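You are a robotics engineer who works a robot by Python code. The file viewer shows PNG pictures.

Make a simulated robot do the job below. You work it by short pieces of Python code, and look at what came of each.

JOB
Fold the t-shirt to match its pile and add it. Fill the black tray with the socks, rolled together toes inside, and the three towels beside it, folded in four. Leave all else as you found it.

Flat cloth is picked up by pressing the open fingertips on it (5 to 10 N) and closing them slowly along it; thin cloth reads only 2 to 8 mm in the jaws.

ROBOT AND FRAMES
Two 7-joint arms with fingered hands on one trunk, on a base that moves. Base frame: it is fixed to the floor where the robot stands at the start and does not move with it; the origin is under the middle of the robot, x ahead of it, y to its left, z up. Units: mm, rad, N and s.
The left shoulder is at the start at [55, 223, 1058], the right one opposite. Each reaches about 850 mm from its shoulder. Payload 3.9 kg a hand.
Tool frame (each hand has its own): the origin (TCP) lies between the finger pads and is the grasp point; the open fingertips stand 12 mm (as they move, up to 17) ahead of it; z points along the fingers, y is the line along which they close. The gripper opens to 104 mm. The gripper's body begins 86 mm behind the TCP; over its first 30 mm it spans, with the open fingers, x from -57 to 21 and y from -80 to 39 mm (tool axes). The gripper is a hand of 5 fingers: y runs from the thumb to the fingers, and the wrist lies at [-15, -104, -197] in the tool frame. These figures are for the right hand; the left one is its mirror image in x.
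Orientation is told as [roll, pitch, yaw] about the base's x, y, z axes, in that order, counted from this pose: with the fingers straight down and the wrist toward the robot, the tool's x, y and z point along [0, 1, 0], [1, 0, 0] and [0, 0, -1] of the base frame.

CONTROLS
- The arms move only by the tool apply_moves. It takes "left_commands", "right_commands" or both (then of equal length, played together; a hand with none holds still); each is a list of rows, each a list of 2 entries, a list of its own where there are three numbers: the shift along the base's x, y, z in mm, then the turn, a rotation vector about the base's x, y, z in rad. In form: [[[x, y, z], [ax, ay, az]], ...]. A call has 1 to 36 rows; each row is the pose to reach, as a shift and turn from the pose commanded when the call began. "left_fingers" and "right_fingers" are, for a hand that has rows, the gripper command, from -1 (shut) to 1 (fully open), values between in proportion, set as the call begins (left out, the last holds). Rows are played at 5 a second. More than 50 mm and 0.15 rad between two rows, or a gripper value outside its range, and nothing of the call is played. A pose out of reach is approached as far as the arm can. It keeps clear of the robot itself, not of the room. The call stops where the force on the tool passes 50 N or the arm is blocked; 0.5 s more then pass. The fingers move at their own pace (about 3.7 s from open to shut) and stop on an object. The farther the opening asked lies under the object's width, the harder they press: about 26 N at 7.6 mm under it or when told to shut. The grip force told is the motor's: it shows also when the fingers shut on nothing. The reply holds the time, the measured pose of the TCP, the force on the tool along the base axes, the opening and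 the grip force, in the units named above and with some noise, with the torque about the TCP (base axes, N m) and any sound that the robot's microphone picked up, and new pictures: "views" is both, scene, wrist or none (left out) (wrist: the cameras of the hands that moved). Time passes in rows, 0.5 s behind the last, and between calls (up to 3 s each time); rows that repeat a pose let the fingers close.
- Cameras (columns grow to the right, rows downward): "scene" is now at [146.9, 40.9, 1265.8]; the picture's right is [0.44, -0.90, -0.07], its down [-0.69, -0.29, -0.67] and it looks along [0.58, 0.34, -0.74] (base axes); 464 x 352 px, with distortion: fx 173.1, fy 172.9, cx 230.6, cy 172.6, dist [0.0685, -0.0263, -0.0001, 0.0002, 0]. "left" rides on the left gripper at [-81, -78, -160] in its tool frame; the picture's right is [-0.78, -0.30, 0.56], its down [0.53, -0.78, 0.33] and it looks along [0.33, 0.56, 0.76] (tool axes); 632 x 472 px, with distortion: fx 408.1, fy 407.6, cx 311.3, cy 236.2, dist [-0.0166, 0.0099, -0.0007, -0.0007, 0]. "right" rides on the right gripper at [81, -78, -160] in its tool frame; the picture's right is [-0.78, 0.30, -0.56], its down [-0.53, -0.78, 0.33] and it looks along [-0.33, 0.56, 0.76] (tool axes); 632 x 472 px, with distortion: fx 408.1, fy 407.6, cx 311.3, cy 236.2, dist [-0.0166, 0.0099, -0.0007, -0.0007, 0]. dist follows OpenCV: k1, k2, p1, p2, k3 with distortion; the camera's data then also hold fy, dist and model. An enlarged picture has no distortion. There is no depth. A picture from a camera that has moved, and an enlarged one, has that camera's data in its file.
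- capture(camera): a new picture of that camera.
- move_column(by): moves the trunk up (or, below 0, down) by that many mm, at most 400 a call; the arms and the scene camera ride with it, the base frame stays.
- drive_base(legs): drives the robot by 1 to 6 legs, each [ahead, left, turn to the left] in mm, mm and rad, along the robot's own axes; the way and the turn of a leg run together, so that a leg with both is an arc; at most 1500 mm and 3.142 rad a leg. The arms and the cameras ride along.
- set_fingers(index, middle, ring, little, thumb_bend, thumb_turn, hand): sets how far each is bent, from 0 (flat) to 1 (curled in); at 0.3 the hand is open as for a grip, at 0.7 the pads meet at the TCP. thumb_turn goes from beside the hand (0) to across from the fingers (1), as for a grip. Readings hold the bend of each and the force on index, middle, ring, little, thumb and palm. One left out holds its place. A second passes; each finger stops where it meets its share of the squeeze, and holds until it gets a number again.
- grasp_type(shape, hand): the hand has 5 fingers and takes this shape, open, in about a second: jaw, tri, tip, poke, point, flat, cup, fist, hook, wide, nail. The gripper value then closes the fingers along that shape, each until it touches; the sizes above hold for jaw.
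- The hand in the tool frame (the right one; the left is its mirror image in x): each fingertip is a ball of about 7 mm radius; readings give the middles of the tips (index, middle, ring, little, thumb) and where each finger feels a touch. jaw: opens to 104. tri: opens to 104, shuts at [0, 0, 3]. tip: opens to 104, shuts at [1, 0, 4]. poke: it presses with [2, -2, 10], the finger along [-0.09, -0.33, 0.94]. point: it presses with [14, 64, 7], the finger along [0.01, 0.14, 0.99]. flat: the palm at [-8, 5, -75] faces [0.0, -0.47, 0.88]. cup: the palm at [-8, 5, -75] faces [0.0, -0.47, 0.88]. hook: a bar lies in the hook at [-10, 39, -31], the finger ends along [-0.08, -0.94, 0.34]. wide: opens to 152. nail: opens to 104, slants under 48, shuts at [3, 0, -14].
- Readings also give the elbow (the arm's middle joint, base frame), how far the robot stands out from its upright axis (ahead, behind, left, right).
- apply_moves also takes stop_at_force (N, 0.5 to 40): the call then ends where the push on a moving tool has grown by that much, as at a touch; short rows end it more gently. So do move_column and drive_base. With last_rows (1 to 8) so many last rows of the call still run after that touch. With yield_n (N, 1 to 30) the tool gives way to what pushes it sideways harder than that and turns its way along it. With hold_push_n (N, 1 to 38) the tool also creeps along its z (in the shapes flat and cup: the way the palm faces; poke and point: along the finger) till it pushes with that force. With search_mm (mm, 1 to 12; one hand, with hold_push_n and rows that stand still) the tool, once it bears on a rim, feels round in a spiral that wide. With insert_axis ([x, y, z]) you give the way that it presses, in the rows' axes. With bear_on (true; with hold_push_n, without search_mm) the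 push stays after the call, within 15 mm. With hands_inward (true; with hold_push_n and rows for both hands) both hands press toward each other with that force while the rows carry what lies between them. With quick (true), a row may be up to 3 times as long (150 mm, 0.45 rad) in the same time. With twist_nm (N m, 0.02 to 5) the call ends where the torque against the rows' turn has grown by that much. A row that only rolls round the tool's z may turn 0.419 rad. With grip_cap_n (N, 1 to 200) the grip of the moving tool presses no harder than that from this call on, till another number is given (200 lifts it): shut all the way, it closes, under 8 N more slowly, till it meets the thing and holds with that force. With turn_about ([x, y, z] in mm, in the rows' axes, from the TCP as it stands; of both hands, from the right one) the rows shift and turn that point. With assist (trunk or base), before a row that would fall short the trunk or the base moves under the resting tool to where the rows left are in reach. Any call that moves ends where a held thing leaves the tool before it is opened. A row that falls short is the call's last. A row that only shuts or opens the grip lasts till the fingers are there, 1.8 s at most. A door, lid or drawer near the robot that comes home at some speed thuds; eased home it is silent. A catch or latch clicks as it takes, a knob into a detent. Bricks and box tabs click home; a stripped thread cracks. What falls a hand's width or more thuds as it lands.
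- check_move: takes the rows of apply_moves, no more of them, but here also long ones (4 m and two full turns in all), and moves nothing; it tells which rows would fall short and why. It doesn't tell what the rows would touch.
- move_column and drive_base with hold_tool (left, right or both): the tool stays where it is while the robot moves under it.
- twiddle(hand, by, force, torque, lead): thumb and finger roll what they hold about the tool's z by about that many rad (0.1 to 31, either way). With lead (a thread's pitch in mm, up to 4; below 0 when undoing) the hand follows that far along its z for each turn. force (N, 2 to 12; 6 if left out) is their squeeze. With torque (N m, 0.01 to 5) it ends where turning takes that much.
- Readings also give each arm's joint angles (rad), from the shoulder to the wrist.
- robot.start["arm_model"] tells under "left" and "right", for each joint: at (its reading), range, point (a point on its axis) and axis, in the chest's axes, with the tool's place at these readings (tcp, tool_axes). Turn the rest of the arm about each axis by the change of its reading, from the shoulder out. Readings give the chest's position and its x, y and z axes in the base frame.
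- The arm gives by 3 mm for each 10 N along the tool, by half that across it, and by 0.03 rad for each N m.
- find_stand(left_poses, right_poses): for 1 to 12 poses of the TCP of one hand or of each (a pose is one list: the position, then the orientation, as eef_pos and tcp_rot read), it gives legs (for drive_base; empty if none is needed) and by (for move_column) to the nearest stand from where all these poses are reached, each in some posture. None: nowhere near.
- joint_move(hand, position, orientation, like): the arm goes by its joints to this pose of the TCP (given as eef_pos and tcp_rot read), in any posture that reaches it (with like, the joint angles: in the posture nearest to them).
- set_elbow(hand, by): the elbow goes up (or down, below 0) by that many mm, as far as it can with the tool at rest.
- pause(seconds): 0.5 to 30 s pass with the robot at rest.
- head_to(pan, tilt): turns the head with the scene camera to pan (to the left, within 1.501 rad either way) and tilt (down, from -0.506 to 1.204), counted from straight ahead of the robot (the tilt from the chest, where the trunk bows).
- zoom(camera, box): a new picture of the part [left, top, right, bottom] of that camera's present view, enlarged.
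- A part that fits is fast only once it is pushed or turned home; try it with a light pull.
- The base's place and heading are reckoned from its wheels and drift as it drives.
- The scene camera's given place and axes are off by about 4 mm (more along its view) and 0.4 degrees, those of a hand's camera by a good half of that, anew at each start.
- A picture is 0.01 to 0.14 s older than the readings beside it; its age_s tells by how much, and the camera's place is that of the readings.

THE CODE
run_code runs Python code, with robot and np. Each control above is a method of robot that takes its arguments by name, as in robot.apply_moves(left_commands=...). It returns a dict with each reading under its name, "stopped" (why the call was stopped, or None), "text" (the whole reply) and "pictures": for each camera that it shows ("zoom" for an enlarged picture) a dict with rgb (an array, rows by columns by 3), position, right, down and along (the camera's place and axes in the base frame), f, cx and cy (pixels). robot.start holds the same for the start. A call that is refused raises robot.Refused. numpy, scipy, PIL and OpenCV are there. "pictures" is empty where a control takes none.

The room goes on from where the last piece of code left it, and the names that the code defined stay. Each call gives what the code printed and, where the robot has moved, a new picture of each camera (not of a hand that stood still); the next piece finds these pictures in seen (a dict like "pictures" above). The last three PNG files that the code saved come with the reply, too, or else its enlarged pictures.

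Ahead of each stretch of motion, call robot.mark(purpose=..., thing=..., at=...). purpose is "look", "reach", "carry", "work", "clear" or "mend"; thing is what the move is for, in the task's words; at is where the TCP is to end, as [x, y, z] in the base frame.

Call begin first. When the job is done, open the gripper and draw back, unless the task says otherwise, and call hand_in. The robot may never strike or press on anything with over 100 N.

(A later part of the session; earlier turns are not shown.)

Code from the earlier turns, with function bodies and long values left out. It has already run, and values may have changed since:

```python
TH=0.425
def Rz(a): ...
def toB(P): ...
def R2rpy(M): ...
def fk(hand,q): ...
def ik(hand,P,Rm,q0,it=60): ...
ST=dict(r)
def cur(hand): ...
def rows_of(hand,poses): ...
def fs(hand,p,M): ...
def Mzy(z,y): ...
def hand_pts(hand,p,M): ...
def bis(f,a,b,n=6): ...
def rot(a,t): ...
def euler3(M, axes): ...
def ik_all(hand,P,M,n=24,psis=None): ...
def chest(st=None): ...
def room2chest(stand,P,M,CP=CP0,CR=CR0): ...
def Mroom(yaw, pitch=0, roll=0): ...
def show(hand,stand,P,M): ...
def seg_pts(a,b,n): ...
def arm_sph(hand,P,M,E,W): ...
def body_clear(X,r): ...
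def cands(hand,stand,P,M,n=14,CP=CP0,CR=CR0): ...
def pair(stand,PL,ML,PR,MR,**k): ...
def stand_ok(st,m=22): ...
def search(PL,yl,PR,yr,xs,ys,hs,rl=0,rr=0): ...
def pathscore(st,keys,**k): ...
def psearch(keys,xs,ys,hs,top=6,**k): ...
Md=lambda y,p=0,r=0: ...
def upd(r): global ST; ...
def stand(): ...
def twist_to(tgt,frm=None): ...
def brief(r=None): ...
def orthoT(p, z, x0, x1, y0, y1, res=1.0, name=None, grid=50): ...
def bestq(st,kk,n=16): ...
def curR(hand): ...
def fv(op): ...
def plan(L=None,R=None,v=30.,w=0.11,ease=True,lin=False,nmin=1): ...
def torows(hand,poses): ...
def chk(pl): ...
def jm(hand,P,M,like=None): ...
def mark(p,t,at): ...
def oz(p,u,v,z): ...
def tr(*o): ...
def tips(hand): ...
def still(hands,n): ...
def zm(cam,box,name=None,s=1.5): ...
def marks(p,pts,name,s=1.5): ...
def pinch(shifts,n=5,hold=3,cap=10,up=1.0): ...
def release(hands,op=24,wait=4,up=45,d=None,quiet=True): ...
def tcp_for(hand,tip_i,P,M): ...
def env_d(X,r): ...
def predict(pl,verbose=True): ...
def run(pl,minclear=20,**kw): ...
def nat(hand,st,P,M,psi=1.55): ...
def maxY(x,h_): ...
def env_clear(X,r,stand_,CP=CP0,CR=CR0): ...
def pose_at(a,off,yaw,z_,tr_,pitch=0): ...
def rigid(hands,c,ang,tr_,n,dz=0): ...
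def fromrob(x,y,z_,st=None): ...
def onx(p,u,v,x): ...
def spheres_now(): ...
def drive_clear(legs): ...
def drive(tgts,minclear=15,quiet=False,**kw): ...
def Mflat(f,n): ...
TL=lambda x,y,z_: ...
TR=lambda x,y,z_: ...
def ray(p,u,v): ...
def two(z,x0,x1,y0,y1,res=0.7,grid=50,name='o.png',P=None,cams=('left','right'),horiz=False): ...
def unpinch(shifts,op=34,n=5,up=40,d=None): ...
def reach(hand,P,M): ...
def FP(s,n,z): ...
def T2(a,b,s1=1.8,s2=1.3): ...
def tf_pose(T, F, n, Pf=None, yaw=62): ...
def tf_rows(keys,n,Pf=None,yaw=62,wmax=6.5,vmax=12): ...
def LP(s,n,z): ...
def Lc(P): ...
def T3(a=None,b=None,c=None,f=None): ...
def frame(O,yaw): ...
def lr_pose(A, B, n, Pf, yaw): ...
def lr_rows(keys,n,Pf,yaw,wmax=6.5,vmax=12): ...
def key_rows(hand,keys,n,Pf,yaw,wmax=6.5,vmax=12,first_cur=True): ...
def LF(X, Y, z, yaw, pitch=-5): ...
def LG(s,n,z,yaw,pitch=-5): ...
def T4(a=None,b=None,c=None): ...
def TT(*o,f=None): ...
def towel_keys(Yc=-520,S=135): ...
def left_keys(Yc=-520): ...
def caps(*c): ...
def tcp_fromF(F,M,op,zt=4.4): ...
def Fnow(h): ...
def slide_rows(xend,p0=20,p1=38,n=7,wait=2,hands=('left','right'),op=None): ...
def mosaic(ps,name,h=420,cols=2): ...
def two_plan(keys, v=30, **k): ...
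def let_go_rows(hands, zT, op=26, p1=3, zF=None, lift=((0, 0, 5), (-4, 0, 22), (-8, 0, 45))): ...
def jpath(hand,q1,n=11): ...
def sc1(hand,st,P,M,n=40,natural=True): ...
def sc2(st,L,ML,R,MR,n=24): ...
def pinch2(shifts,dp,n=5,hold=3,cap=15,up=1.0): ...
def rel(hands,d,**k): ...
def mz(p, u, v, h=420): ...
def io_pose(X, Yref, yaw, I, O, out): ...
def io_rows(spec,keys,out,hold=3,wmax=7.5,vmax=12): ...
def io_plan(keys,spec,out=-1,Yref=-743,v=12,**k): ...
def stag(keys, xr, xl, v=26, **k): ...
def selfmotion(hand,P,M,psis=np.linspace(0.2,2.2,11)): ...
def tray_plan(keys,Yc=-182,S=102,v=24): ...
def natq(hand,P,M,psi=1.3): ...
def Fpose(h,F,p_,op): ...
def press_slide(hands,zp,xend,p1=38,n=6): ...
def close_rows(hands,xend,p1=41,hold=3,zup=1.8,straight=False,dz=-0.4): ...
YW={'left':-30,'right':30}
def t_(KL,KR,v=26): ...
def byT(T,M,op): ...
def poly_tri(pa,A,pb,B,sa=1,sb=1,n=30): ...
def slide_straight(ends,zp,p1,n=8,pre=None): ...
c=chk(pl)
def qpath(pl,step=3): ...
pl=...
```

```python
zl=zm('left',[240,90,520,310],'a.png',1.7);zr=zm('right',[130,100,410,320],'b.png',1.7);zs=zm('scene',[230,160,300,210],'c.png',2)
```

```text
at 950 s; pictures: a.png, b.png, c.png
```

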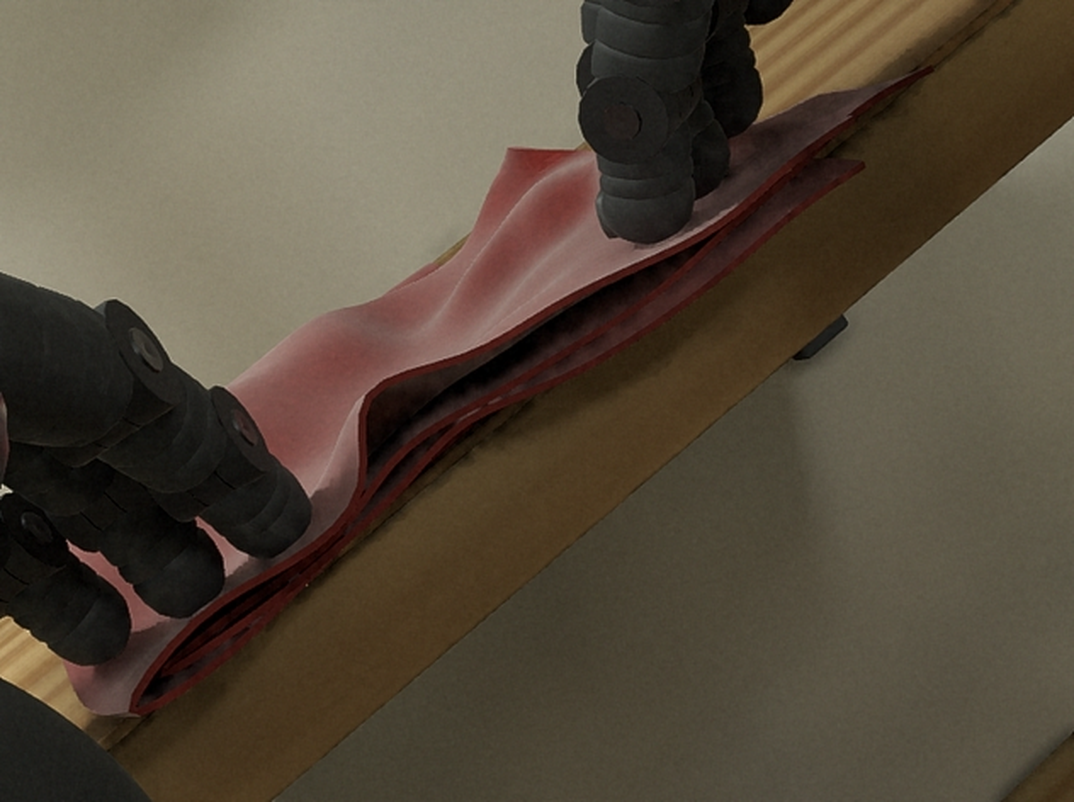

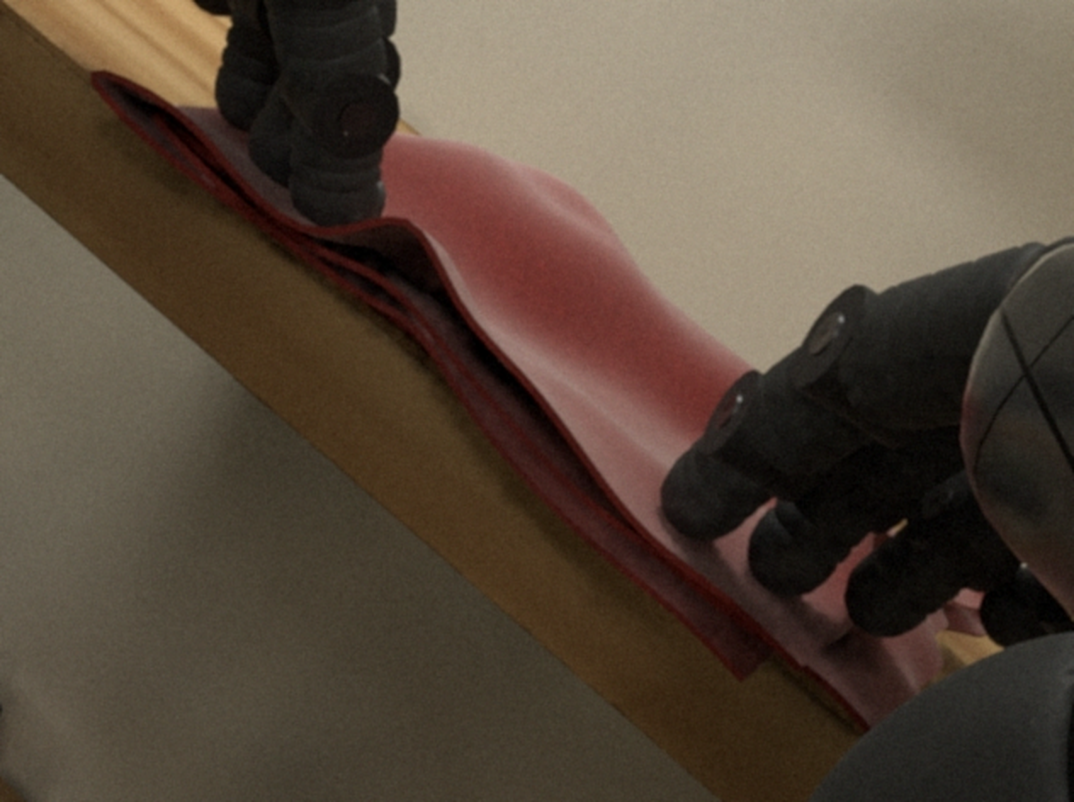

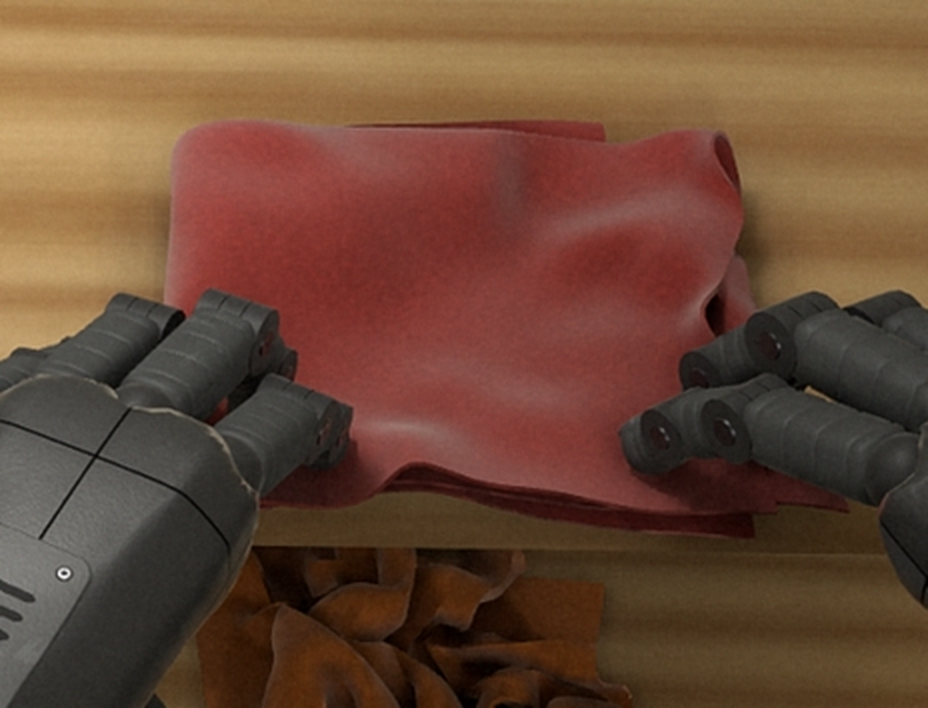

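```python
s=1.7
print('loop corner',tr((zl,135/s,710/s),(zr,95/s,76/s)))
print('bottom A corner',tr((zl,862/s,165/s),(zr,741/s,679/s)))
print('top B corner',tr((zl,852/s,115/s),(zr,802/s,666/s)))
print('wave',tr((zl,372/s,392/s),(zr,408/s,222/s)))
print('top edge near left index');poly_tri(zl,[(300,560),(345,520),(600,285),(690,240)],zr,[(200,140),(260,205),(320,232),(408,222),(470,330),(545,410),(620,520),(720,600)],s,s,10)
print('shelf edge', [oz(zl,u/s,v/s,1131.5) for u,v in ((115,745),(960,40))],[oz(zr,u/s,v/s,1131.5) for u,v in ((30,25),(80,68))])
```

```text
loop corner (array([ 741.3, -421.2, 1132.5]), [1.2, 1.2])
bottom A corner (array([ 738.6, -554.9, 1125.8]), [1.2, 1.2])
top B corner (array([ 741.2, -560.1, 1132. ]), [1.2, 1.2])
wave (array([ 744.1, -475. , 1145.1]), [1.4, 1.4])
top edge near left index
(np.float64(300.0), np.float64(560.0)) [ 762.1 -455.2 1131.1] [0.2, 0.2]
(np.float64(345.0), np.float64(520.0)) [ 837.1 -480.9 1118.3] [0.1, 0.1]
(np.float64(600.0), np.float64(285.0)) [ 720.9 -501.2 1141.2] [0.1, 0.1]
(np.float64(690.0), np.float64(240.0)) [ 684.  -494.7 1145.1] [0.0, 0.0]
shelf edge [array([ 743.2, -416.2, 1131.5]), array([ 741. , -582.2, 1131.5])] [array([ 738.5, -409.2, 1131.5]), array([ 737.6, -421. , 1131.5])]
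at 950 s; pictures: none, as the robot has not moved
```

```python
pl={}
for h,dx,dy in (('left',8,0),('right',17,3)):
    p,M=curR(h);p=p+[0,0,-1.2 if h=='left' else -1.8]
    ds=[(0,0,6),(dx*.6,dy*.6,8),(dx,dy,5),(dx,dy,0),(dx,dy,0),(dx*.75,dy,0),(dx*.45,dy,0),(dx*.15,dy,0),(0,dy,0),(0,dy,0)]
    pl[h]=[(p+np.array(d,float),M) for d in ds]
r=run(pl);print(tips('left'),tips('right'))
zl=zm('left',[240,90,520,310],'a.png',1.7);zr=zm('right',[130,100,410,320],'b.png',1.7)
```

```text
["left joints allow a turn about the tool's z of: [4.363, -1.222]", "right joints allow a turn about the tool's z of: [2.094, -5.061]", 'stops so far: 2, the hardest at 82 N']
L [ 729.4 -430.4 1110.4] ypr [-30.  44.   0.] F [0.9 0.3 5.4] open 75.1 grip 0.0 ff [0.1, 0.0, 0.0, 0.0, 0.1, 0.0] q [ 1.66  0.44 -2.03  2.17 -0.17 -1.2   1.93] elb [ 582.  -33. 1297.]
R [ 728.1 -553.1 1111.1] ypr [30. 44. -0.] F [1.1 1.2 2.8] open 76.2 grip 0.1 ff [0.0, 0.0, 0.0, 0.0, 0.0, 0.0] q [ 0.95  1.29 -1.27  2.29 -0.22 -0.47  1.53] elb [ 370. -911. 1222.]
stand 266 -377 0.2 chest z 1279.4 t 952.3
[[ 757.5 -453.5 1139.7]
 [ 765.9 -438.2 1140.8]
 [ 771.1 -422.8 1142.5]
 [ 770.4 -406.3 1153.4]
 [ 703.  -415.1 1075.7]] [[ 755.7 -530.4 1139.9]
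 [ 763.9 -545.4 1140.7]
 [ 769.8 -560.6 1143.1]
 [ 770.3 -577.1 1153.7]
 [ 701.4 -568.4 1076.2]]
at 952 s; pictures: scene, a.png, b.png
```

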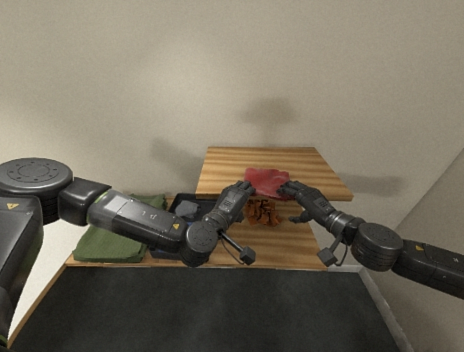

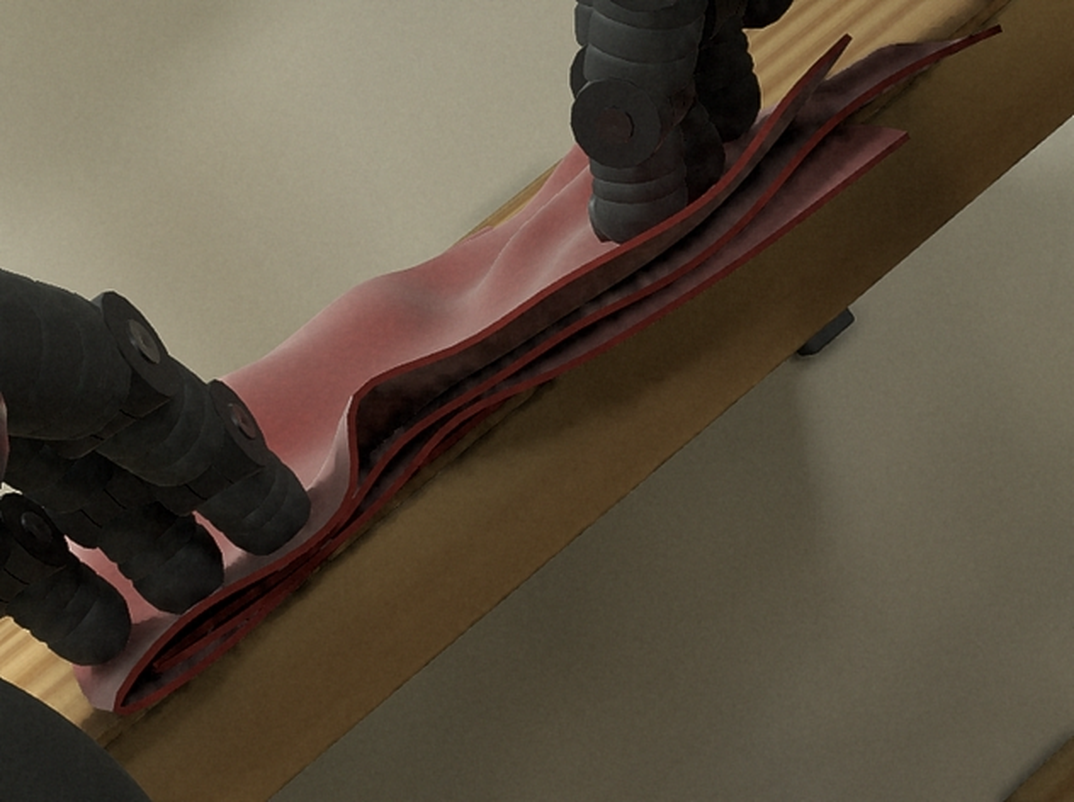

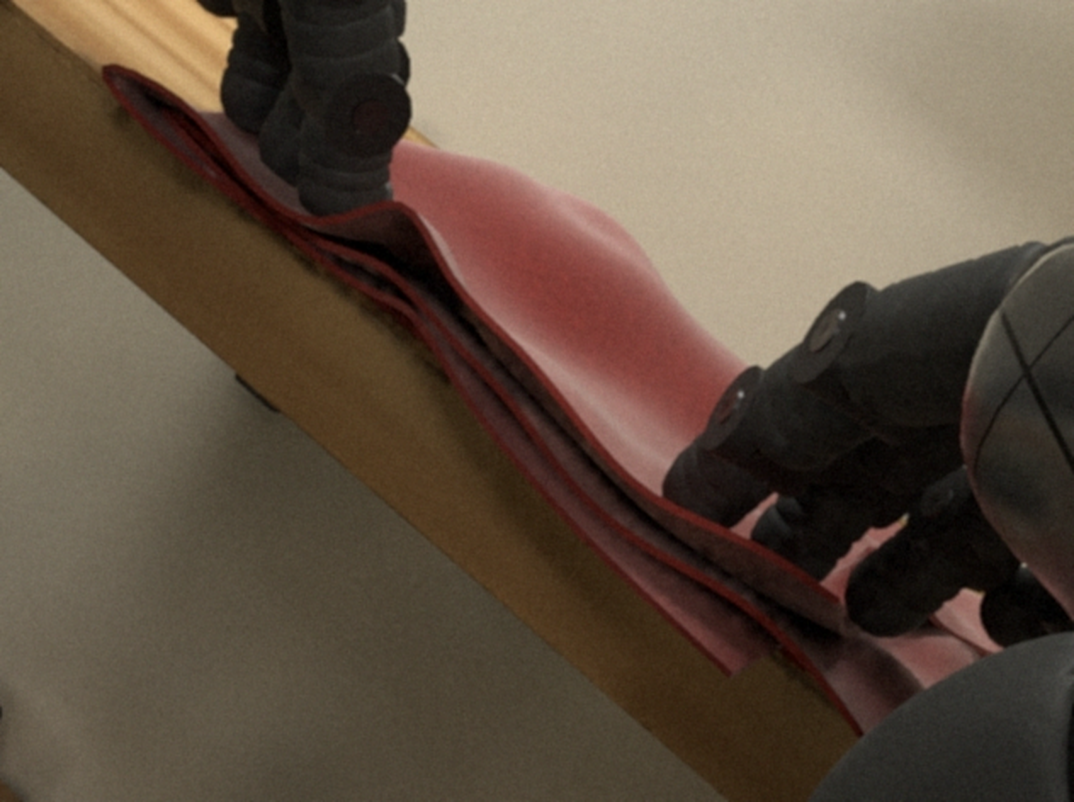

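```python
print('loop corner',tr((zl,120/s,708/s),(zr,105/s,70/s)))
print('bottom A corner',tr((zl,907/s,135/s),(zr,731/s,675/s)))
print('top B corner',tr((zl,849/s,37/s),(zr,842/s,603/s)))
zl2=zm('left',[330,140,480,250],'a.png',1.7)
for u,v in ((470,430),(520,392),(553,381)): print(oz(zl,u/s,v/s,1132))
print('shelf edge',oz(zl,112/s,745/s,1131.5),oz(zl,990/s,15/s,1131.5))
```

```text
loop corner (array([ 743.5, -418.2, 1133. ]), [1.4, 1.4])
bottom A corner (array([ 725.9, -551.7, 1127.6]), [1.2, 1.2])
top B corner (array([ 731.3, -556.6, 1142.7]), [1.1, 1.1])
[ 748.9 -482.7 1132. ]
[ 746.7 -491.5 1132. ]
[ 737.2 -492.7 1132. ]
shelf edge [ 742.1 -414.3 1131.5] [ 740.2 -585.3 1131.5]
at 952 s; pictures: a.png
```

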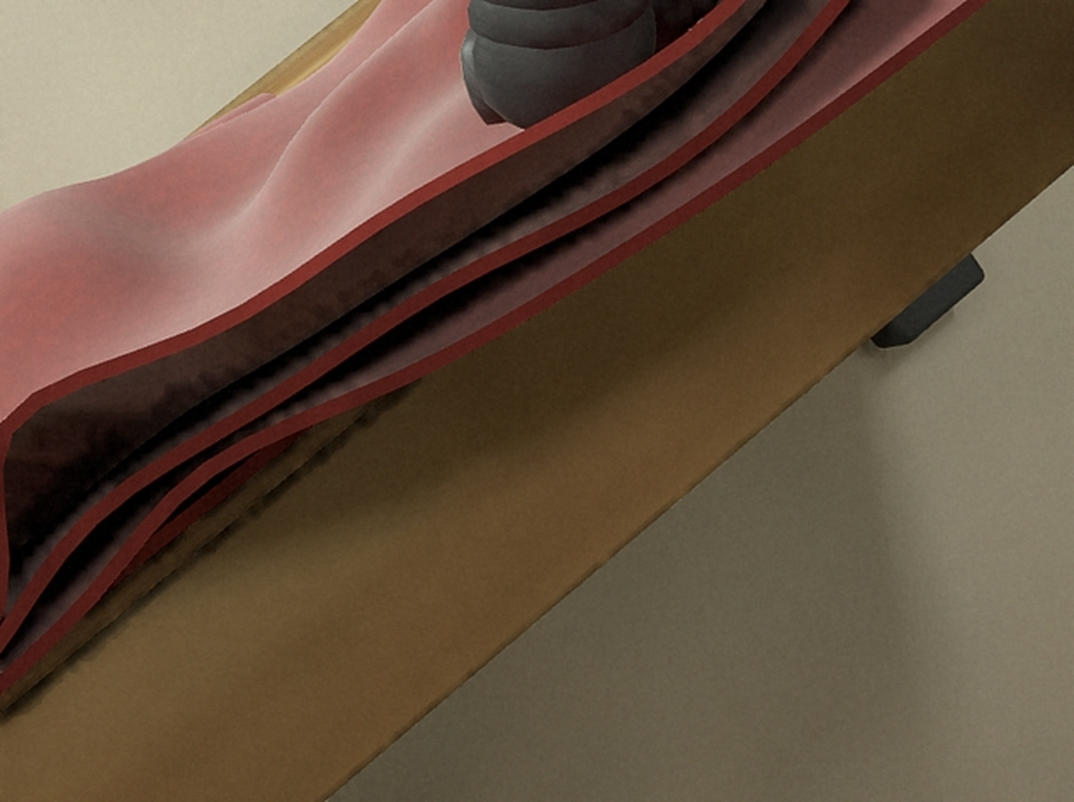

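```python
pl={}
for h,dx,dy in (('left',14,-2),('right',13,2)):
    p,M=curR(h);p=p+[-1,0,-1.4 if h=='left' else -1.8]
    ds=[(0,0,10),(1,0,17),(dx*.7,dy*.7,18),(dx,dy,13),(dx,dy,5),(dx,dy,0),(dx,dy,0),(dx*.7,dy,0),(dx*.35,dy,0),(0,dy,0),(0,dy,0)]
    pl[h]=[(p+np.array(d,float),M) for d in ds]
r=run(pl);print(tips('left'),tips('right'))
zl=zm('left',[240,90,520,310],'a.png',1.7);zr=zm('right',[130,100,410,320],'b.png',1.7)
```

```text
["left joints allow a turn about the tool's z of: [4.363, -1.222]", "right joints allow a turn about the tool's z of: [2.094, -5.061]", 'stops so far: 2, the hardest at 82 N']
L [ 728.2 -433.3 1109.7] ypr [-30.  45.   0.] F [ 1.5 -0.   5.6] open 74.7 grip 0.0 ff [0.0, 0.1, 0.1, 0.1, 0.1, 0.1] q [ 1.65  0.43 -2.02  2.17 -0.17 -1.2   1.93] elb [ 583.  -36. 1295.]
R [ 726.8 -551.1 1110.2] ypr [30. 45. -0.] F [1.7 0.8 4.2] open 76.6 grip 0.0 ff [0.1, 0.1, 0.0, 0.0, 0.0, 0.0] q [ 0.97  1.29 -1.3   2.29 -0.24 -0.48  1.55] elb [ 372. -910. 1223.]
stand 266 -377 0.2 chest z 1279.4 t 955.0
[[ 756.2 -456.4 1139.1]
 [ 764.7 -441.9 1139.8]
 [ 769.8 -425.7 1141.9]
 [ 769.1 -409.2 1152.7]
 [ 701.8 -418.1 1075. ]] [[ 754.4 -528.4 1139.2]
 [ 762.6 -543.7 1139.9]
 [ 768.4 -558.6 1142.4]
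 [ 768.9 -575.2 1152.9]
 [ 700.3 -566.4 1075.2]]
at 955 s; pictures: scene, left, a.png, b.png
```

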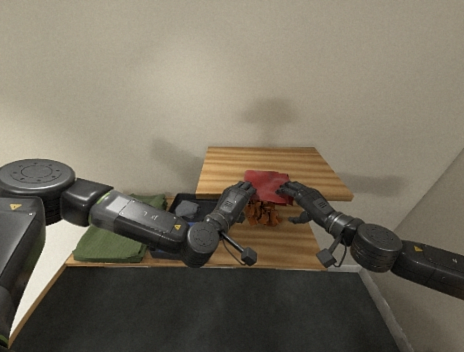

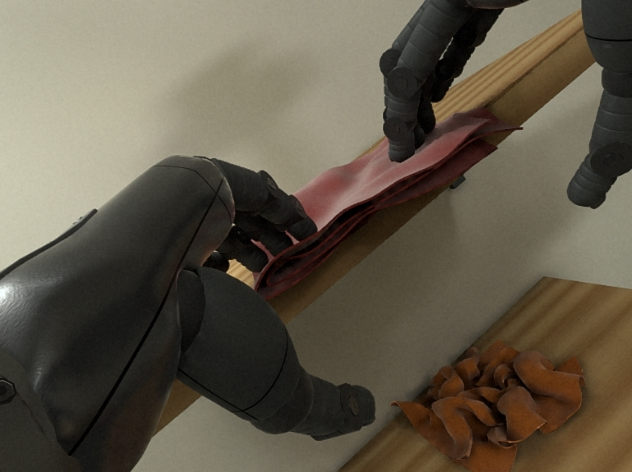

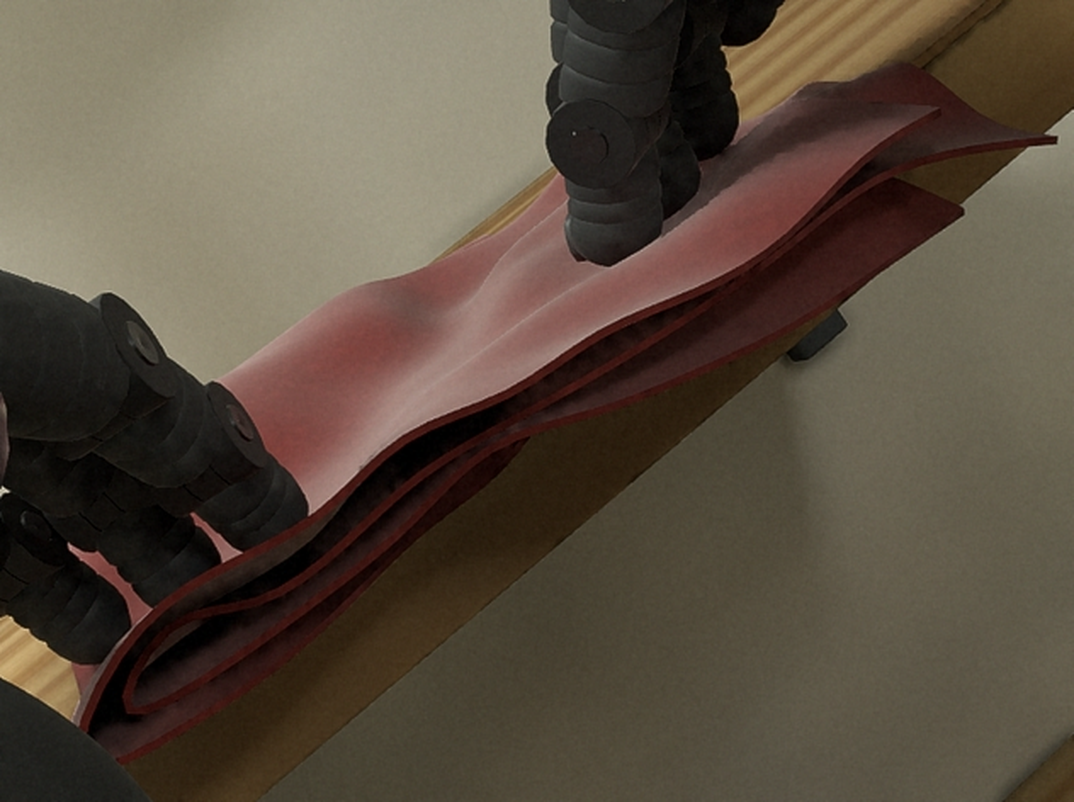

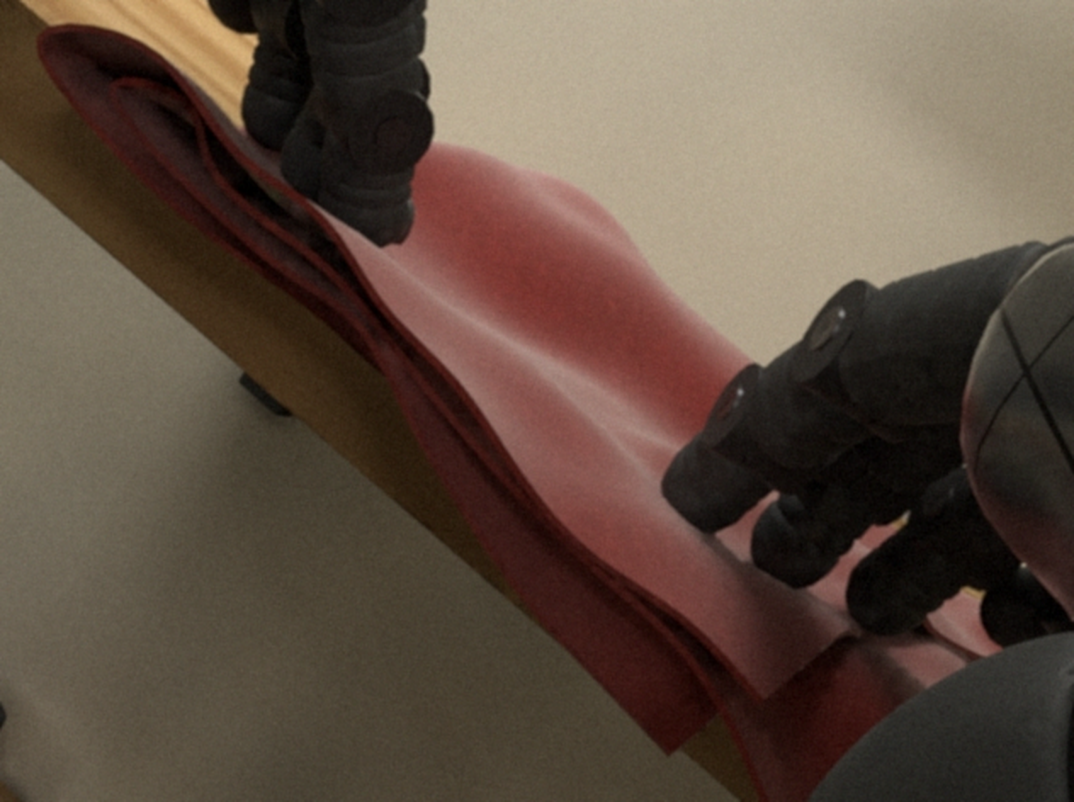

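```python
pl=close_rows(['left','right'],{'left':752.5,'right':750.5},p1=46,straight=True,zup=3.5,dz=0.8)
r=run(pl,lf=0,rf=0,grip_cap_n=15);print(tips('left'),tips('right'))
zl=zm('left',[240,130,520,380],'a.png',1.6);zr=zm('right',[110,130,390,380],'b.png',1.6)
```

```text
["left joints allow a turn about the tool's z of: [4.363, -1.745]", "right joints allow a turn about the tool's z of: [2.094, -5.236]", 'stops so far: 2, the hardest at 82 N']
L [ 744.2 -447.1 1139.3] ypr [-30.  45.   1.] F [0.1 0.  3. ] open 13.3 grip 7.9 ff [0.0, 0.1, 0.0, 0.0, 0.0, 0.0] q [ 1.7   0.4  -1.97  2.12 -0.09 -1.17  1.9 ] elb [ 585.  -44. 1313.]
R [ 742.7 -538.1 1139.5] ypr [30. 45.  0.] F [-0.2  1.1  0.2] open 35.5 grip 0.1 ff [0.0, 0.1, 0.0, 0.1, 0.0, 0.1] q [ 1.09  1.24 -1.32  2.28 -0.07 -0.51  1.44] elb [ 392. -905. 1227.]
stand 266 -377 0.2 chest z 1279.4 t 959.0
[[ 769.6 -469.4 1166.9]
 [ 758.1 -442.9 1142. ]
 [ 759.4 -423.2 1139.4]
 [ 759.8 -406.4 1148.4]
 [ 743.1 -446.6 1132.3]] [[ 768.8 -516.4 1168. ]
 [ 778.2 -530.9 1169.6]
 [ 758.3 -561.3 1139.5]
 [ 757.3 -577.8 1149.4]
 [ 741.4 -538.5 1133.1]]
at 960 s; pictures: scene, right, left, a.png, b.png
```

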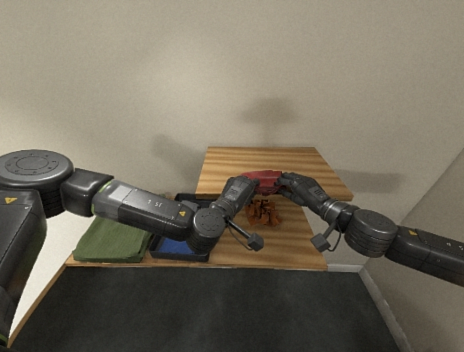

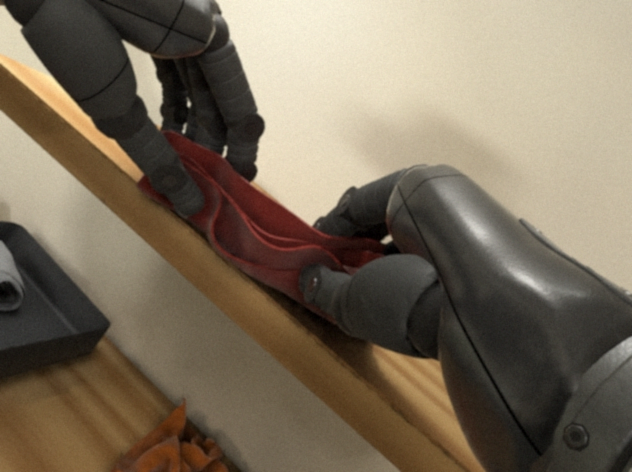

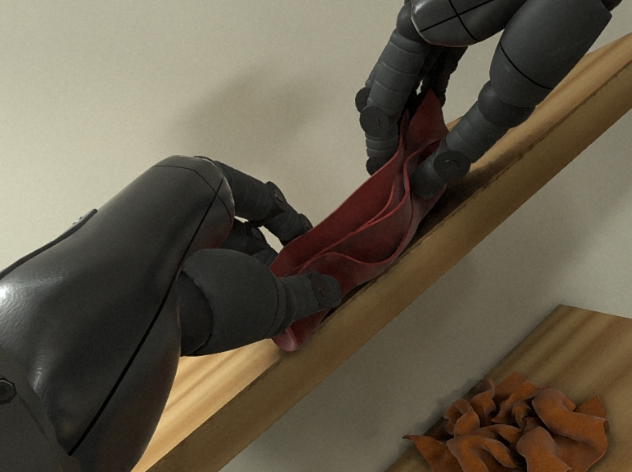

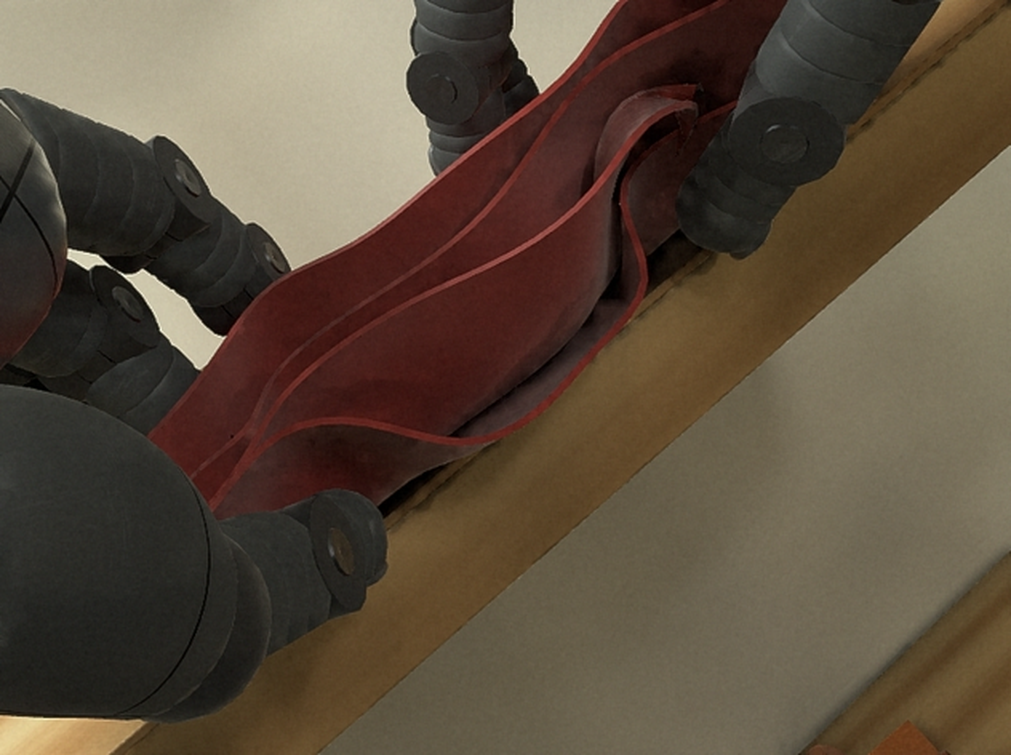

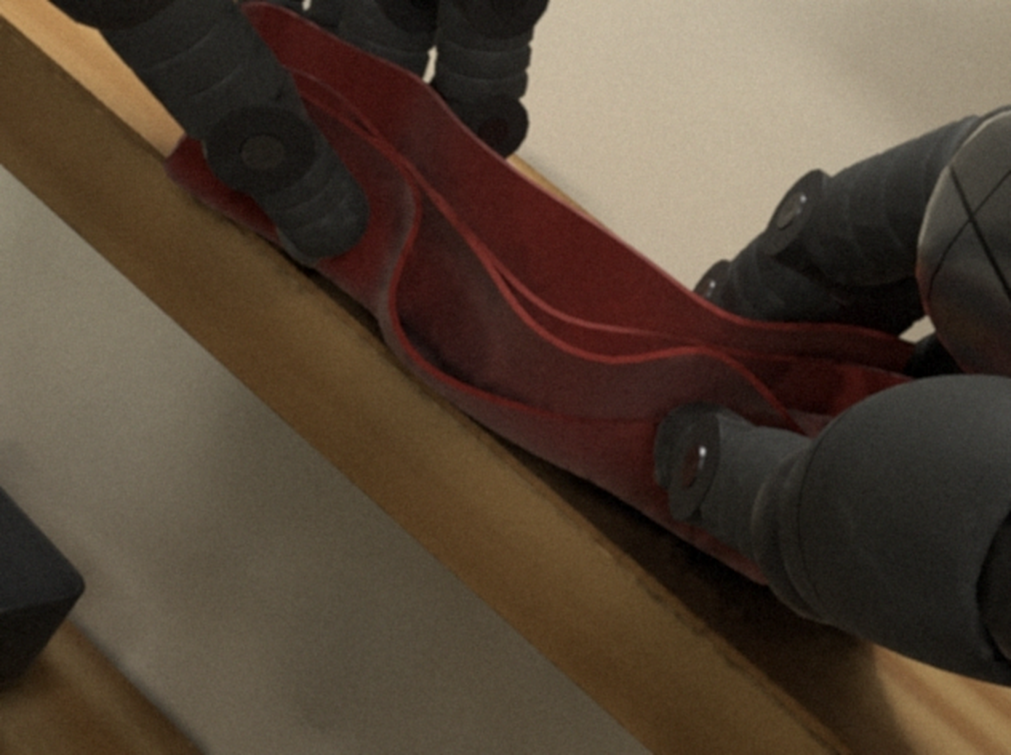

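```python
pl={h:[(curR(h)[0]+[-0.5,0,1.5],curR(h)[1])]*10 for h in ('left','right')}
r=run(pl,lf=0,rf=0,grip_cap_n=16,force=True);print(tips('left'),tips('right'))
zl=zm('left',[240,130,520,380],'a.png',1.6);zr=zm('right',[110,130,390,380],'b.png',1.6)
```

```text
["left joints allow a turn about the tool's z of: [4.363, -1.571]", "right joints allow a turn about the tool's z of: [2.094, -5.236]", 'stops so far: 2, the hardest at 82 N']
L [ 744.1 -447.2 1140.1] ypr [-30.  46.   0.] F [ 0.4 -0.4  2.2] open 0.4 grip 15.9 ff [0.0, 0.0, 0.0, 0.0, 0.0, 0.1] q [ 1.7   0.4  -1.97  2.12 -0.09 -1.17  1.91] elb [ 585.  -43. 1312.]
R [ 742.1 -537.9 1140.5] ypr [30. 45.  0.] F [-0.   0.9 -0.7] open 16.6 grip 16.2 ff [0.1, 0.0, 0.1, 0.1, 0.0, 0.0] q [ 1.1   1.24 -1.32  2.28 -0.06 -0.51  1.44] elb [ 392. -905. 1227.]
stand 266 -377 0.2 chest z 1279.4 t 962.5
[[ 760.2 -463.5 1157.9]
 [ 757.9 -443.2 1141.3]
 [ 765.2 -427.2 1148. ]
 [ 766.5 -410.  1157.6]
 [ 745.9 -455.5 1144.1]] [[ 760.2 -520.7 1159.6]
 [ 768.6 -535.9 1160.9]
 [ 775.3 -551.1 1162.2]
 [ 776.9 -568.1 1172.2]
 [ 749.  -531.1 1154.3]]
at 963 s; pictures: scene, a.png, b.png
```

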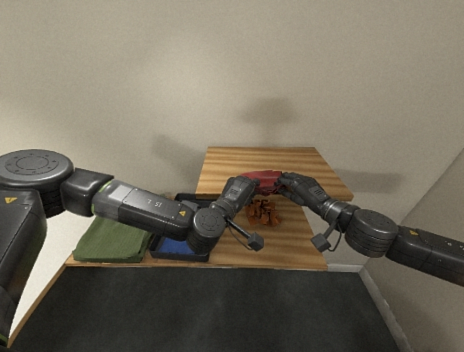

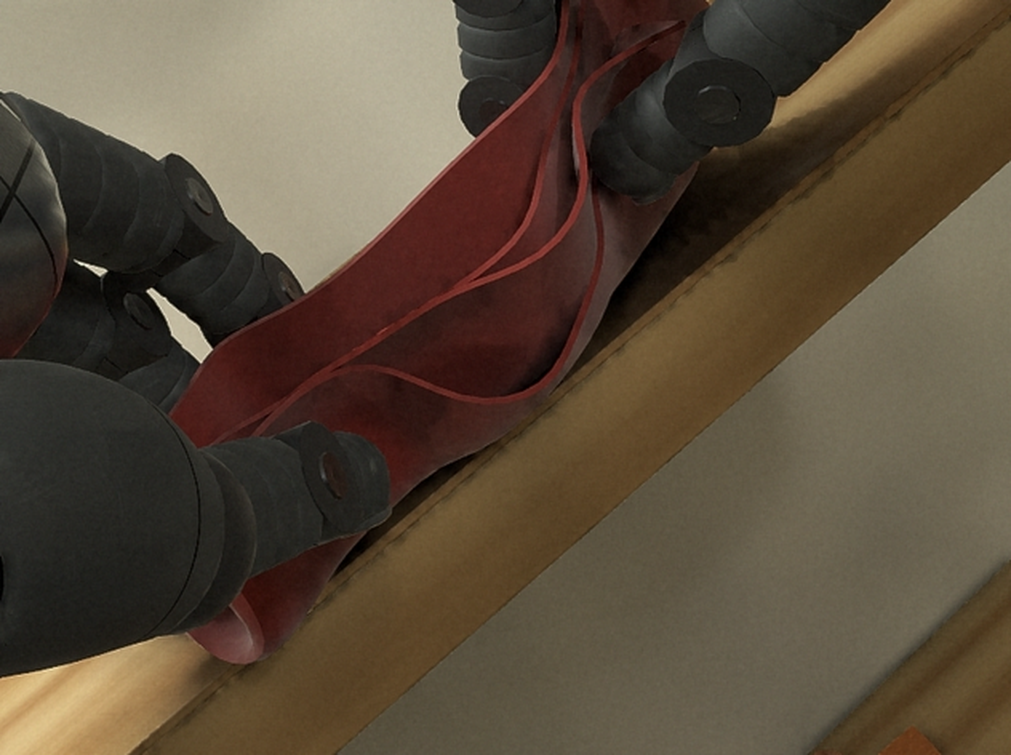

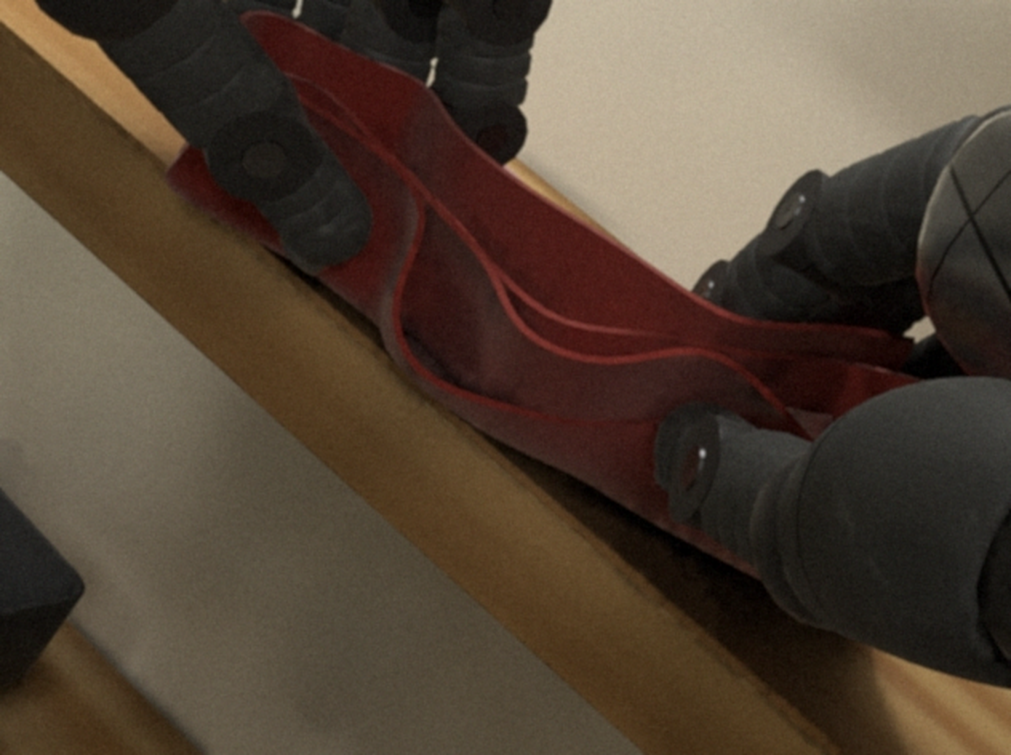

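```python
ps=caps('left','right','scene')
zl=zm('left',[370,120,480,230],'a.png',1.5);zr=zm('right',[240,190,400,330],'b.png',1.5);zs=zm('scene',[235,160,305,210],'c.png',2)
print(ST['right_fingertips'],ST['right_bend'],ST['left_fingertips'],ST['left_bend'])
```

```text
[[6.0, 30.7, 3.8], [-11.4, 31.4, 2.6], [-27.9, 31.1, 0.4], [-43.4, 33.2, -11.7], [2.5, 16.4, -3.1]] [0.52, 0.51, 0.52, 0.52, 0.73, 1.0] [[-6.0, 28.2, 3.3], [10.4, 7.8, 6.3], [27.9, 11.4, 0.4], [43.4, 13.0, -11.6], [-6.3, 6.9, 1.3]] [0.54, 0.66, 0.67, 0.67, 0.7, 1.0]
at 963 s; pictures: a.png, b.png, c.png
```

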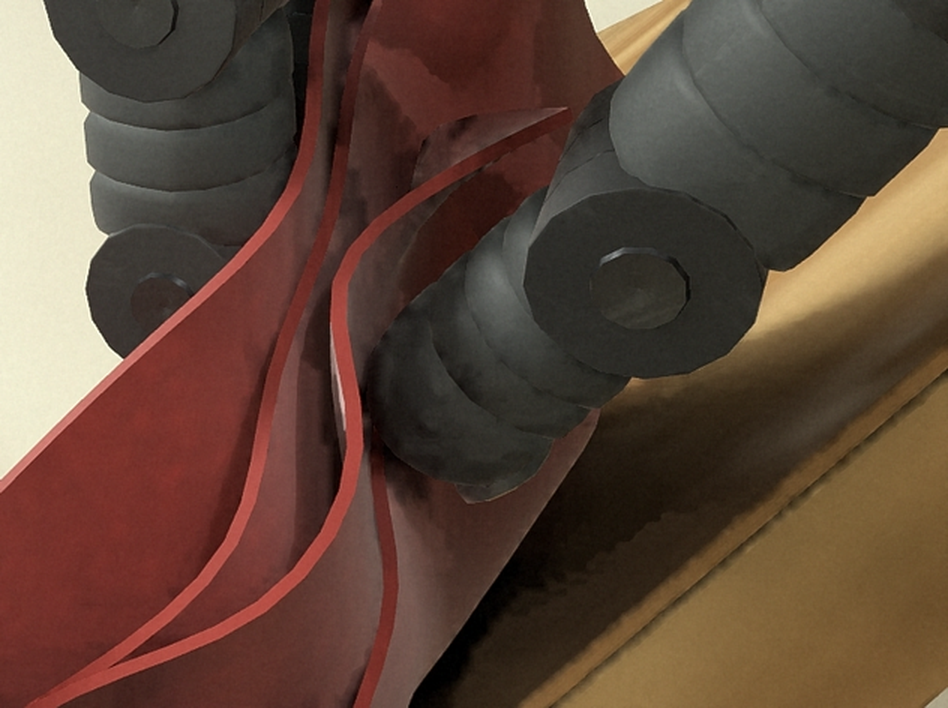

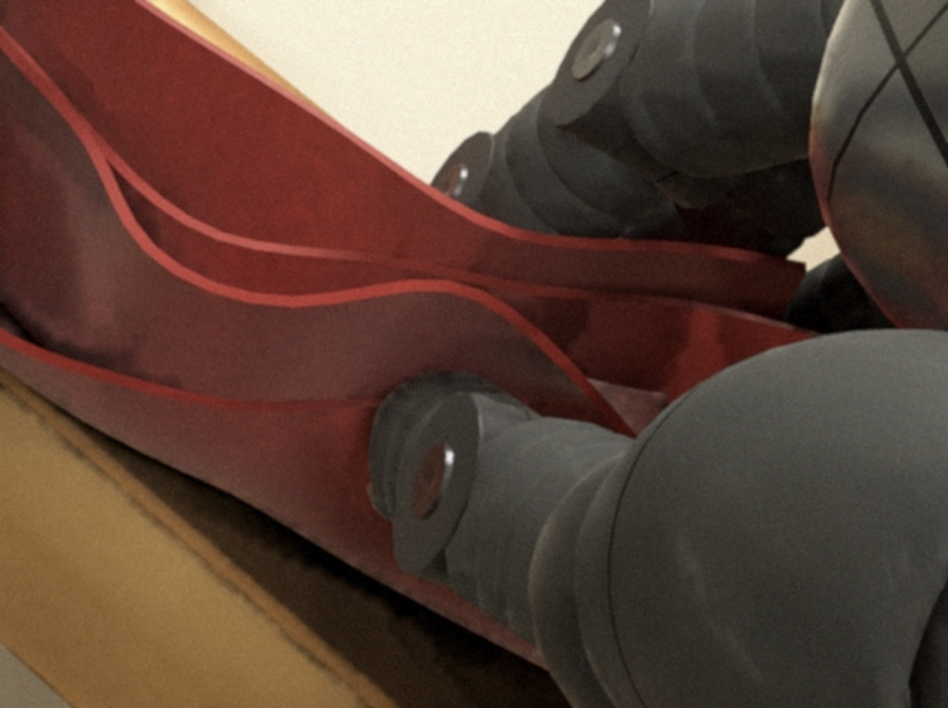

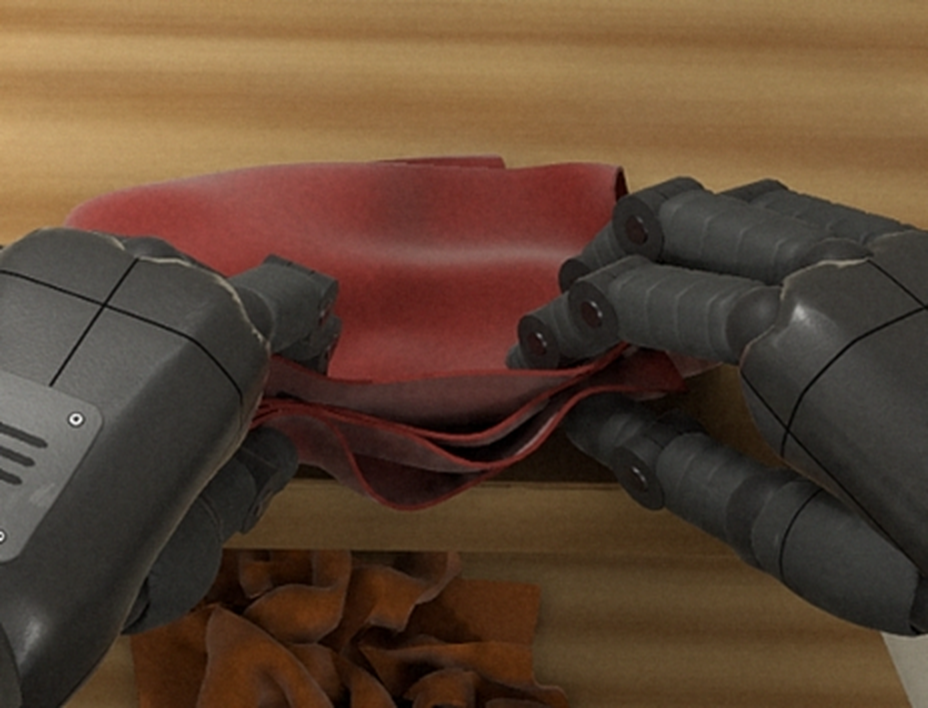

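```python
pL,ML=curR('left');pR,MR=curR('right')
mark('carry','red towel',pL+[0,4,40])
pl=plan(L=[(pL+[0,2,14],ML),(pL+[2,5,48],Md(-30,38))],R=[(pR+[0,-2,10],MR),(pR+[-4,-7,36],Md(30,38))],v=14)
r=run(pl);print(tips('left'),tips('right'))
ps=caps('left','right','scene')
zl=zm('left',[240,110,520,360],'a.png',1.5);zr=zm('right',[110,110,390,360],'b.png',1.5);zs=zm('scene',[230,150,310,210],'c.png',2)
```

```text
["left joints allow a turn about the tool's z of: [4.014, -1.745]", "right joints allow a turn about the tool's z of: [2.094, -0.175]", 'stops so far: 2, the hardest at 82 N']
L [ 744.8 -443.5 1187.4] ypr [-30.  38.  -0.] F [ 0.5 -4.9 -1.2] open 0.4 grip 15.9 ff [0.0, 0.0, 0.0, 0.0, 0.0, 0.0] q [ 1.9   0.42 -1.91  2.12  0.28 -1.04  1.8 ] elb [ 570.  -37. 1373.]
R [ 737.7 -543.  1176.7] ypr [30. 38. -0.] F [0.8 6.1 0.3] open 17.0 grip 15.8 ff [0.0, 0.0, 0.1, 0.0, 0.0, 0.0] q [ 1.4   1.26 -1.43  2.3   0.47 -0.57  1.11] elb [ 396. -907. 1263.]
stand 266 -377 0.2 chest z 1279.4 t 964.1
[[ 763.2 -461.8 1203.5]
 [ 752.1 -436.1 1184.4]
 [ 766.9 -424.2 1194. ]
 [ 769.5 -407.7 1204.5]
 [ 748.  -455.6 1195.1]] [[ 757.9 -523.2 1193.5]
 [ 766.  -539.5 1194.2]
 [ 773.  -554.6 1195.7]
 [ 775.7 -570.9 1206.6]
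 [ 745.8 -535.3 1189.3]]
at 964 s; pictures: scene, right, left, a.png, b.png, c.png
```

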